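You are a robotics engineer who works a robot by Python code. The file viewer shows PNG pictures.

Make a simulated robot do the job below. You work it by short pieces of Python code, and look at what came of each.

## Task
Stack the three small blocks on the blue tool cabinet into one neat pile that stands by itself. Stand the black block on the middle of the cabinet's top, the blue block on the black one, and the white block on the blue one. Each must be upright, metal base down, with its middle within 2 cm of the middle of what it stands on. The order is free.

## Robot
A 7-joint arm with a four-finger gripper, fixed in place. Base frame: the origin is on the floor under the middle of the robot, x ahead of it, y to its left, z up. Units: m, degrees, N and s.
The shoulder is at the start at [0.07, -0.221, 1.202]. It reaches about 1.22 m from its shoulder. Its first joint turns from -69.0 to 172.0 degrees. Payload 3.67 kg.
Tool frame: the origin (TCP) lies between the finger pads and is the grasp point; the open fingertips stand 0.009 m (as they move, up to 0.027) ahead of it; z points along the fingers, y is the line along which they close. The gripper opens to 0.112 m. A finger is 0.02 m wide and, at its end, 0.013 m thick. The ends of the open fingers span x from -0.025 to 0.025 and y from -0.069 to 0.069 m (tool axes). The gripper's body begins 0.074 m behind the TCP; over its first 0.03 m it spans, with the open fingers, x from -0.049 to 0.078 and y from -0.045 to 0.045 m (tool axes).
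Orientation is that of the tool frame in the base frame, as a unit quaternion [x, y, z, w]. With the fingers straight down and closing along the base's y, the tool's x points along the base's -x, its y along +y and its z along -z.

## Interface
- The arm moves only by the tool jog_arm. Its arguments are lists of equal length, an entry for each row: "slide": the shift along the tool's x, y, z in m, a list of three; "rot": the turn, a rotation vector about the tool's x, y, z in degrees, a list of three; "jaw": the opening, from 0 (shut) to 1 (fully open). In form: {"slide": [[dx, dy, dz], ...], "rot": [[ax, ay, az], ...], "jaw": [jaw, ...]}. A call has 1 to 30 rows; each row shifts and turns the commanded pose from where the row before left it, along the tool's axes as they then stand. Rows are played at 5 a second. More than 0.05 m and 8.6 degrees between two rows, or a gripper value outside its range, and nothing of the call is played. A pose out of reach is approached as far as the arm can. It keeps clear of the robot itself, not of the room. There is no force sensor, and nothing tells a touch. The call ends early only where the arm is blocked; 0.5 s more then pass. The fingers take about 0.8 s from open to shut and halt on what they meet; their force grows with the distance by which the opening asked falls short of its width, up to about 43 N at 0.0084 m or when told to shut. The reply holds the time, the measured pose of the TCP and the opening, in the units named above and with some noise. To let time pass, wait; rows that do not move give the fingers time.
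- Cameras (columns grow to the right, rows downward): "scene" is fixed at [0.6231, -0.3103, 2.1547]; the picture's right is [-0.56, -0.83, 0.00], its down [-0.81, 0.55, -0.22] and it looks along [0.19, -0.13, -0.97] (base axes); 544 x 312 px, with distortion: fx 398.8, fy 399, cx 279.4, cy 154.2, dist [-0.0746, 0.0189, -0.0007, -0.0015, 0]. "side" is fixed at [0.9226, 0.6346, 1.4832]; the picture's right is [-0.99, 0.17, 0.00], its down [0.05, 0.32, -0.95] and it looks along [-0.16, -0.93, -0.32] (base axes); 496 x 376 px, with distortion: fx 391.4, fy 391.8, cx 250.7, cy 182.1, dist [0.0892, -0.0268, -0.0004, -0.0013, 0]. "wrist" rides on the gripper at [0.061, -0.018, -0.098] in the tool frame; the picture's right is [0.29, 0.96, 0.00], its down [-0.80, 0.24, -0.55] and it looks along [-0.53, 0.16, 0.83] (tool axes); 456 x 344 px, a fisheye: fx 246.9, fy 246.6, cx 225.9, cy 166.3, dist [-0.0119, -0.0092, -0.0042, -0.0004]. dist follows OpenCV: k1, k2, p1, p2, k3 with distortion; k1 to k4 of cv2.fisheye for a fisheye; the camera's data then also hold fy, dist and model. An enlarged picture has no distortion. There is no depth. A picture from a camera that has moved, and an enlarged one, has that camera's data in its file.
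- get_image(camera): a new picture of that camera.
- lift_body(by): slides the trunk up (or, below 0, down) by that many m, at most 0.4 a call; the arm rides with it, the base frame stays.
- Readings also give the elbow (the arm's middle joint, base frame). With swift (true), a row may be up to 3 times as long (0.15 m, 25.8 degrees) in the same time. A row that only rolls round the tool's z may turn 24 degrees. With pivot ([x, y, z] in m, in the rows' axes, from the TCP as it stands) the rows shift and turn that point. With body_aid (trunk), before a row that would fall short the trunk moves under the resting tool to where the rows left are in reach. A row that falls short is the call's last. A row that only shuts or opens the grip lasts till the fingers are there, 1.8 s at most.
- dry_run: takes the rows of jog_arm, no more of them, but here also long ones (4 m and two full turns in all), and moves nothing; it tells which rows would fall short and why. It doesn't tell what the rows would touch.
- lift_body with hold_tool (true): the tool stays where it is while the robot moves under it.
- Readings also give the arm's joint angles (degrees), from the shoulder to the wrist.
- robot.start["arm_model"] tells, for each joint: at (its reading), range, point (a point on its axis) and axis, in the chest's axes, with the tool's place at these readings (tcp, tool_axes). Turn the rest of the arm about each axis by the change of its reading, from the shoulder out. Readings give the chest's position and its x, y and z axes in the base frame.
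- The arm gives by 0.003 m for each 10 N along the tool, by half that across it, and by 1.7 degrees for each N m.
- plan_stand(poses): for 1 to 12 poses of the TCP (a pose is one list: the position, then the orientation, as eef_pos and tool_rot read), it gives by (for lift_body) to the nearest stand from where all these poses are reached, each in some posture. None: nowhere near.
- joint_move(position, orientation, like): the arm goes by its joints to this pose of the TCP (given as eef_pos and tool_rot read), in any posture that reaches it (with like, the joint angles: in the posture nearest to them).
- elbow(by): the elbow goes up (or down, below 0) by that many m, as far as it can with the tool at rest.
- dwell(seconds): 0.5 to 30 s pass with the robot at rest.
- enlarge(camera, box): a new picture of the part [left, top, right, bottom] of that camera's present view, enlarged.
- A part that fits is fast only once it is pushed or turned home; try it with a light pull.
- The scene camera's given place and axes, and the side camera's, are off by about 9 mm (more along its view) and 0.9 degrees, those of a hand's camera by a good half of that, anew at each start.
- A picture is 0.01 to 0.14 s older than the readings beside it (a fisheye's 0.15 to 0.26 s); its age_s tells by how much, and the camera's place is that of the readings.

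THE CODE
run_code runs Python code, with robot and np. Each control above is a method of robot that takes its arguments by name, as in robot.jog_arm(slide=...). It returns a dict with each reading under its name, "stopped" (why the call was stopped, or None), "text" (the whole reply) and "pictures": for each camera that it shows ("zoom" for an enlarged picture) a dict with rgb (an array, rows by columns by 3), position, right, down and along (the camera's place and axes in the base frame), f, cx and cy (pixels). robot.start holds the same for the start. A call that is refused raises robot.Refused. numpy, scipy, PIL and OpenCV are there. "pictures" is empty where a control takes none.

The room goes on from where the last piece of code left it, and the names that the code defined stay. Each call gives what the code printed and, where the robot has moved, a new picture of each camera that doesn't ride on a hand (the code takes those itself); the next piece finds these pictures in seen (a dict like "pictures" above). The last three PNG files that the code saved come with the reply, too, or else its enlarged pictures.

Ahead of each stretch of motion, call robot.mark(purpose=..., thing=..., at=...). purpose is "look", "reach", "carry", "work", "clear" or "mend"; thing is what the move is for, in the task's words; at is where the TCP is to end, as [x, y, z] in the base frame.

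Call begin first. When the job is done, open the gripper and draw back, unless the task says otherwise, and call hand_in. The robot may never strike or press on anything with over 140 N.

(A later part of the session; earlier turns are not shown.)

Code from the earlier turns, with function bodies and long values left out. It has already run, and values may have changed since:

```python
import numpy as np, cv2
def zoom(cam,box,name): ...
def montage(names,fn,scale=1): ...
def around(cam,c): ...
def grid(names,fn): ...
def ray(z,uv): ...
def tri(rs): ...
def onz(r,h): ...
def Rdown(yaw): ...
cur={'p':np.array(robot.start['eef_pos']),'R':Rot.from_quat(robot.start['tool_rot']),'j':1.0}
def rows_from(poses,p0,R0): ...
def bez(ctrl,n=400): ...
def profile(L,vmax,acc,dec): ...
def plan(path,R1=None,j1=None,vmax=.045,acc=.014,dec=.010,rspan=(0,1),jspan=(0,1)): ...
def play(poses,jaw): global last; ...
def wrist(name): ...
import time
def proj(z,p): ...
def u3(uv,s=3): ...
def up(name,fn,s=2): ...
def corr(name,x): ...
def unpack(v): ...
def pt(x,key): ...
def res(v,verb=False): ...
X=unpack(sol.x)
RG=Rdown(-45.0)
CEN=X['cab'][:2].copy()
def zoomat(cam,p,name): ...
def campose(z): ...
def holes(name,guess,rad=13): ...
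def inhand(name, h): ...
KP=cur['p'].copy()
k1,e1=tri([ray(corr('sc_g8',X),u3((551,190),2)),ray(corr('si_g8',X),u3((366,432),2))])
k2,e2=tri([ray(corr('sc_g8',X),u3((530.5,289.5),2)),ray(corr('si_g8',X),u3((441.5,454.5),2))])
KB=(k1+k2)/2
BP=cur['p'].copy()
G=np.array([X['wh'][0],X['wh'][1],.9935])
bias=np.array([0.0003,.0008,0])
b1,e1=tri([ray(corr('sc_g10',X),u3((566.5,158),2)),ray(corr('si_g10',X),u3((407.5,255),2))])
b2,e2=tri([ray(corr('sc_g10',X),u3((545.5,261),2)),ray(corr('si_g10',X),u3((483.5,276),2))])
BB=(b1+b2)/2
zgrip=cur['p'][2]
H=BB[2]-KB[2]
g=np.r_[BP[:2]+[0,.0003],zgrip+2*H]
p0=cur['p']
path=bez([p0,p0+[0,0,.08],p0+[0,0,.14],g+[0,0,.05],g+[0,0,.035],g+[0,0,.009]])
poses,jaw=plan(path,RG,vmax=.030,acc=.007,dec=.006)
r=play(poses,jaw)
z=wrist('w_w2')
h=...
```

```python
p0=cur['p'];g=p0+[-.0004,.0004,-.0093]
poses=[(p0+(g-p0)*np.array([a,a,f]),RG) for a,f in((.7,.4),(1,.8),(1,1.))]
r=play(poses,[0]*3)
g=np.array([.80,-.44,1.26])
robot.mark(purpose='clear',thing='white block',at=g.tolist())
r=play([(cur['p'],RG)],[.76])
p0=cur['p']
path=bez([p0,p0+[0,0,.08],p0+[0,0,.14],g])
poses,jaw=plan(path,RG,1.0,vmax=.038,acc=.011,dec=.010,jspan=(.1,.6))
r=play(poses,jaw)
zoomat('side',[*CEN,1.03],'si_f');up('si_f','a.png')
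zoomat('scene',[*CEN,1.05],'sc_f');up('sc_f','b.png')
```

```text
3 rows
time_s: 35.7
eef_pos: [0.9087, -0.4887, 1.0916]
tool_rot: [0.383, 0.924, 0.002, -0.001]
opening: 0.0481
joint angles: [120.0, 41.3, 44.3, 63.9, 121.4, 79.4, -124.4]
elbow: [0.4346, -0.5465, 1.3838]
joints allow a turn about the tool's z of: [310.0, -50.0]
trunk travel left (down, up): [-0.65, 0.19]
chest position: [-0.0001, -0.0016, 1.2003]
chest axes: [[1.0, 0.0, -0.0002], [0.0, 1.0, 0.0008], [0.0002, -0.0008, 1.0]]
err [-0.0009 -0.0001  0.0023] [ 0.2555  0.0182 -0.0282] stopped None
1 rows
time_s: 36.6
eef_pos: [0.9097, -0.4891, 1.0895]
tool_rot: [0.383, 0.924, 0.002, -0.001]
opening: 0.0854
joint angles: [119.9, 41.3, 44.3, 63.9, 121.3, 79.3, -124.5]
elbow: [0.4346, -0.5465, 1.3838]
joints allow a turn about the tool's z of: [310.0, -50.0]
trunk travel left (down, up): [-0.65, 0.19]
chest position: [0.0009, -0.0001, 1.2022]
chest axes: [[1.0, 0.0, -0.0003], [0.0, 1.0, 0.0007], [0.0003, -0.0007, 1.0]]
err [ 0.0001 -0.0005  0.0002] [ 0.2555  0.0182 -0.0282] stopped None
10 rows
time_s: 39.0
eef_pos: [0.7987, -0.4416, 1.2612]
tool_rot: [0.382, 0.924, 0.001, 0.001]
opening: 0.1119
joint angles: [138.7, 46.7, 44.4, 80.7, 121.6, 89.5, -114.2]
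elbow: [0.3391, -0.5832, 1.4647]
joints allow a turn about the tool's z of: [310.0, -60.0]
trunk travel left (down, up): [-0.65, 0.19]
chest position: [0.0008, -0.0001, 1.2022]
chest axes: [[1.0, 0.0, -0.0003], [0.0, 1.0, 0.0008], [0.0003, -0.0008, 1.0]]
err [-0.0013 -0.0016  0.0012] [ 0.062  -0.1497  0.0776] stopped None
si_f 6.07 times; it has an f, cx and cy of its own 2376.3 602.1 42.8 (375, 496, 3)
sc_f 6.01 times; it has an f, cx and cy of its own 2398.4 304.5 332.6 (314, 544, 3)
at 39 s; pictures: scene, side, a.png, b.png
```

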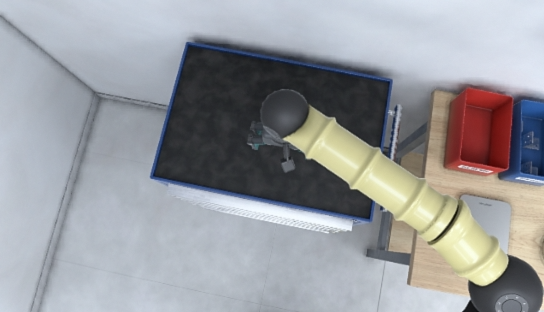

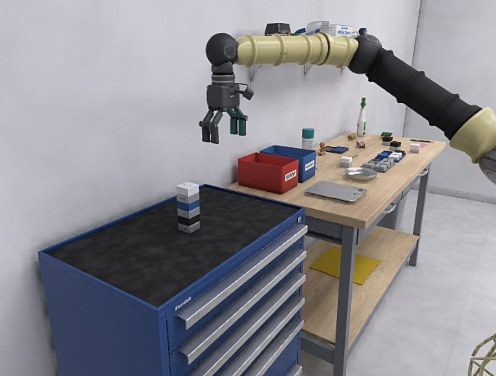

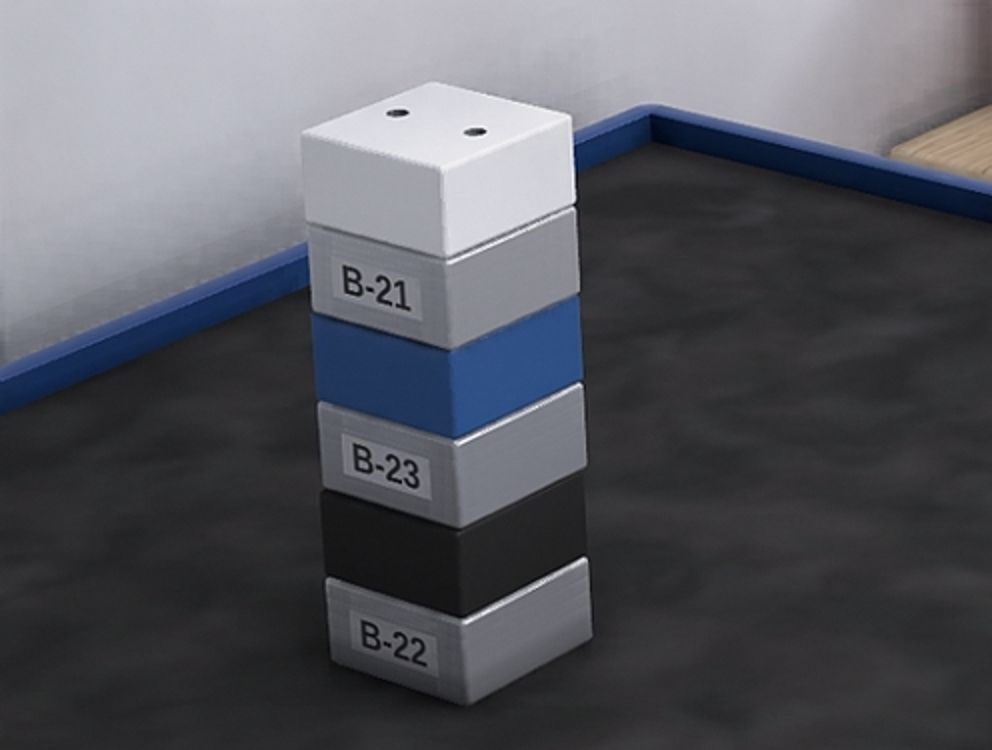

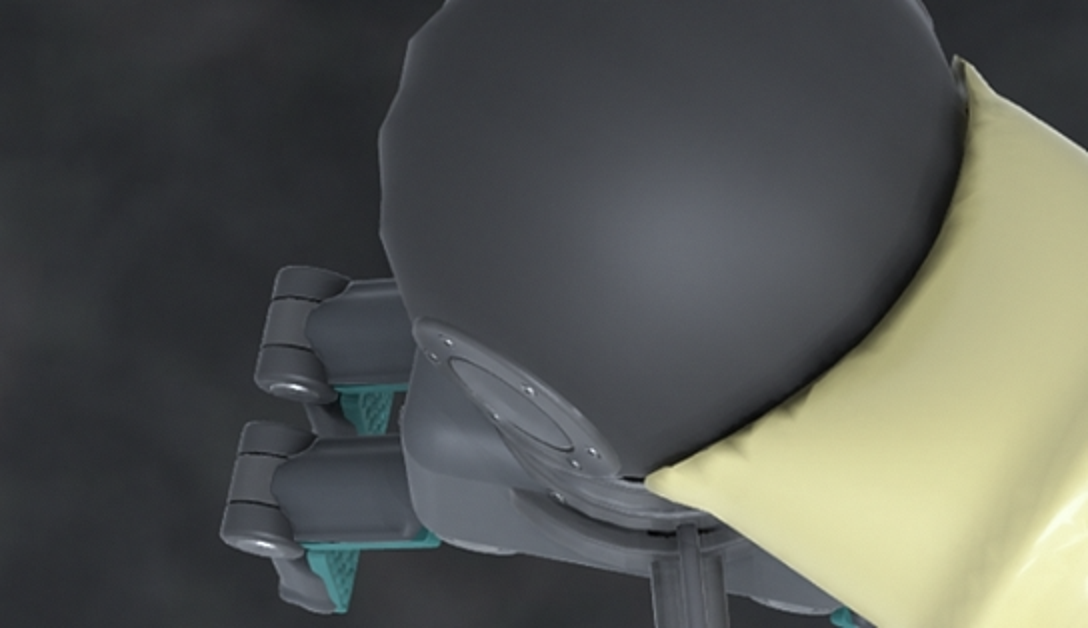

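```python
zc=corr('si_f',X)
W=(onz(ray(zc,u3((397.5,113.5),2)),BB[2]+H)+onz(ray(zc,u3((475.5,131.5),2)),BB[2]+H))/2
print('white',W,'from blue',W-BB,'blue from black',BB-KB,'black from middle',KB[:2]-CEN)
z=wrist('w_f')
```

```text
white [ 0.9086 -0.4883  1.105 ] from blue [-0.0005  0.0013  0.048 ] blue from black [-0.0011 -0.0006  0.048 ] black from middle [-0.0012 -0.    ]
at 39 s; pictures: w_f.png
```

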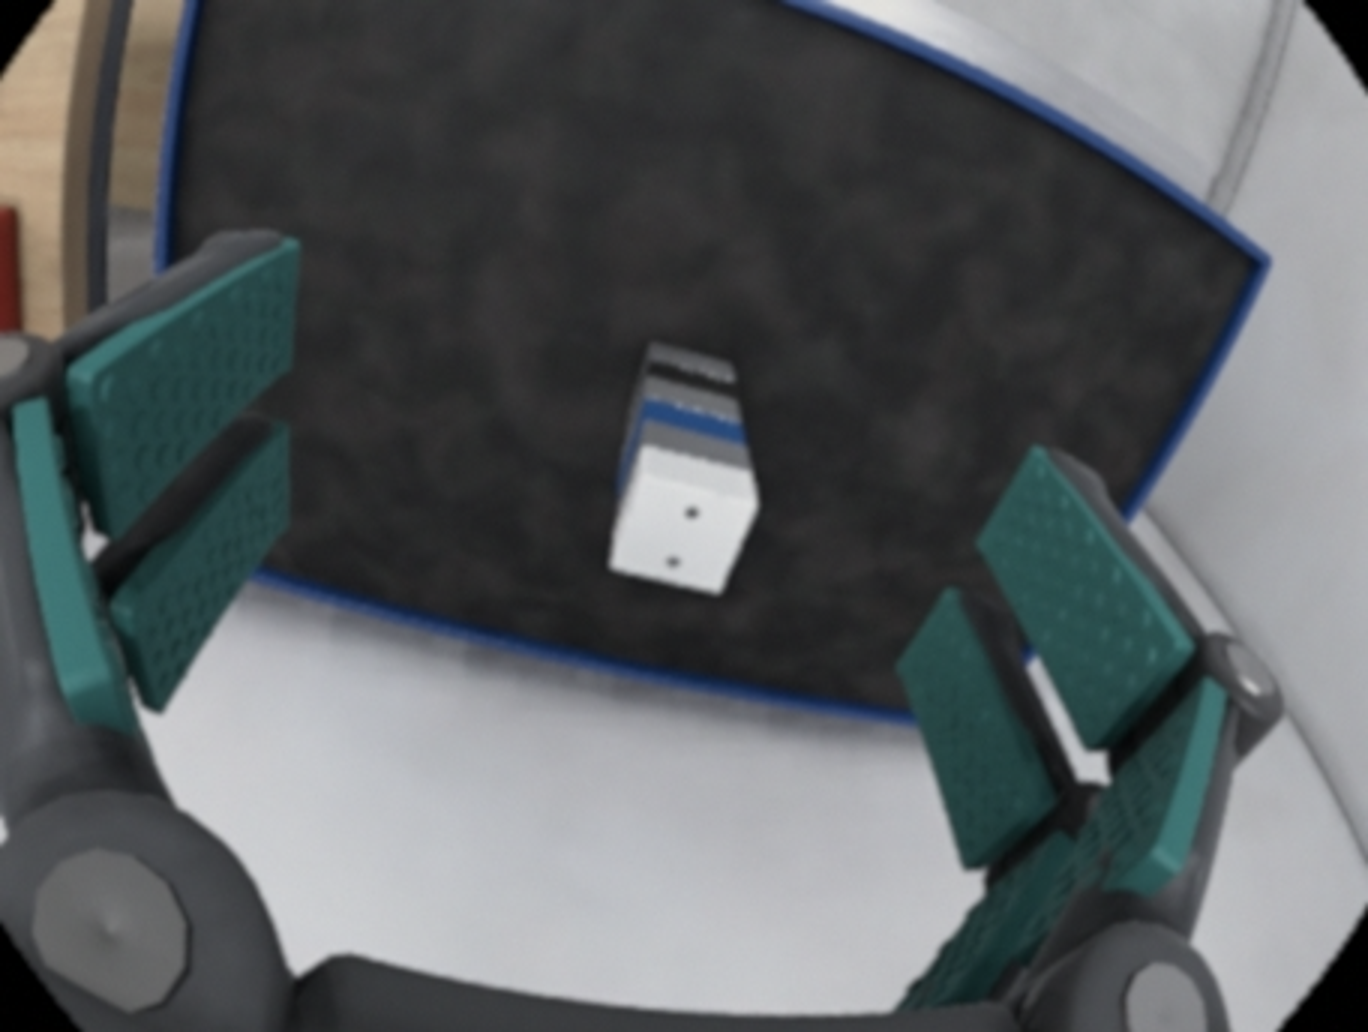

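Request:
hand_in()

```text
Handed in.
```

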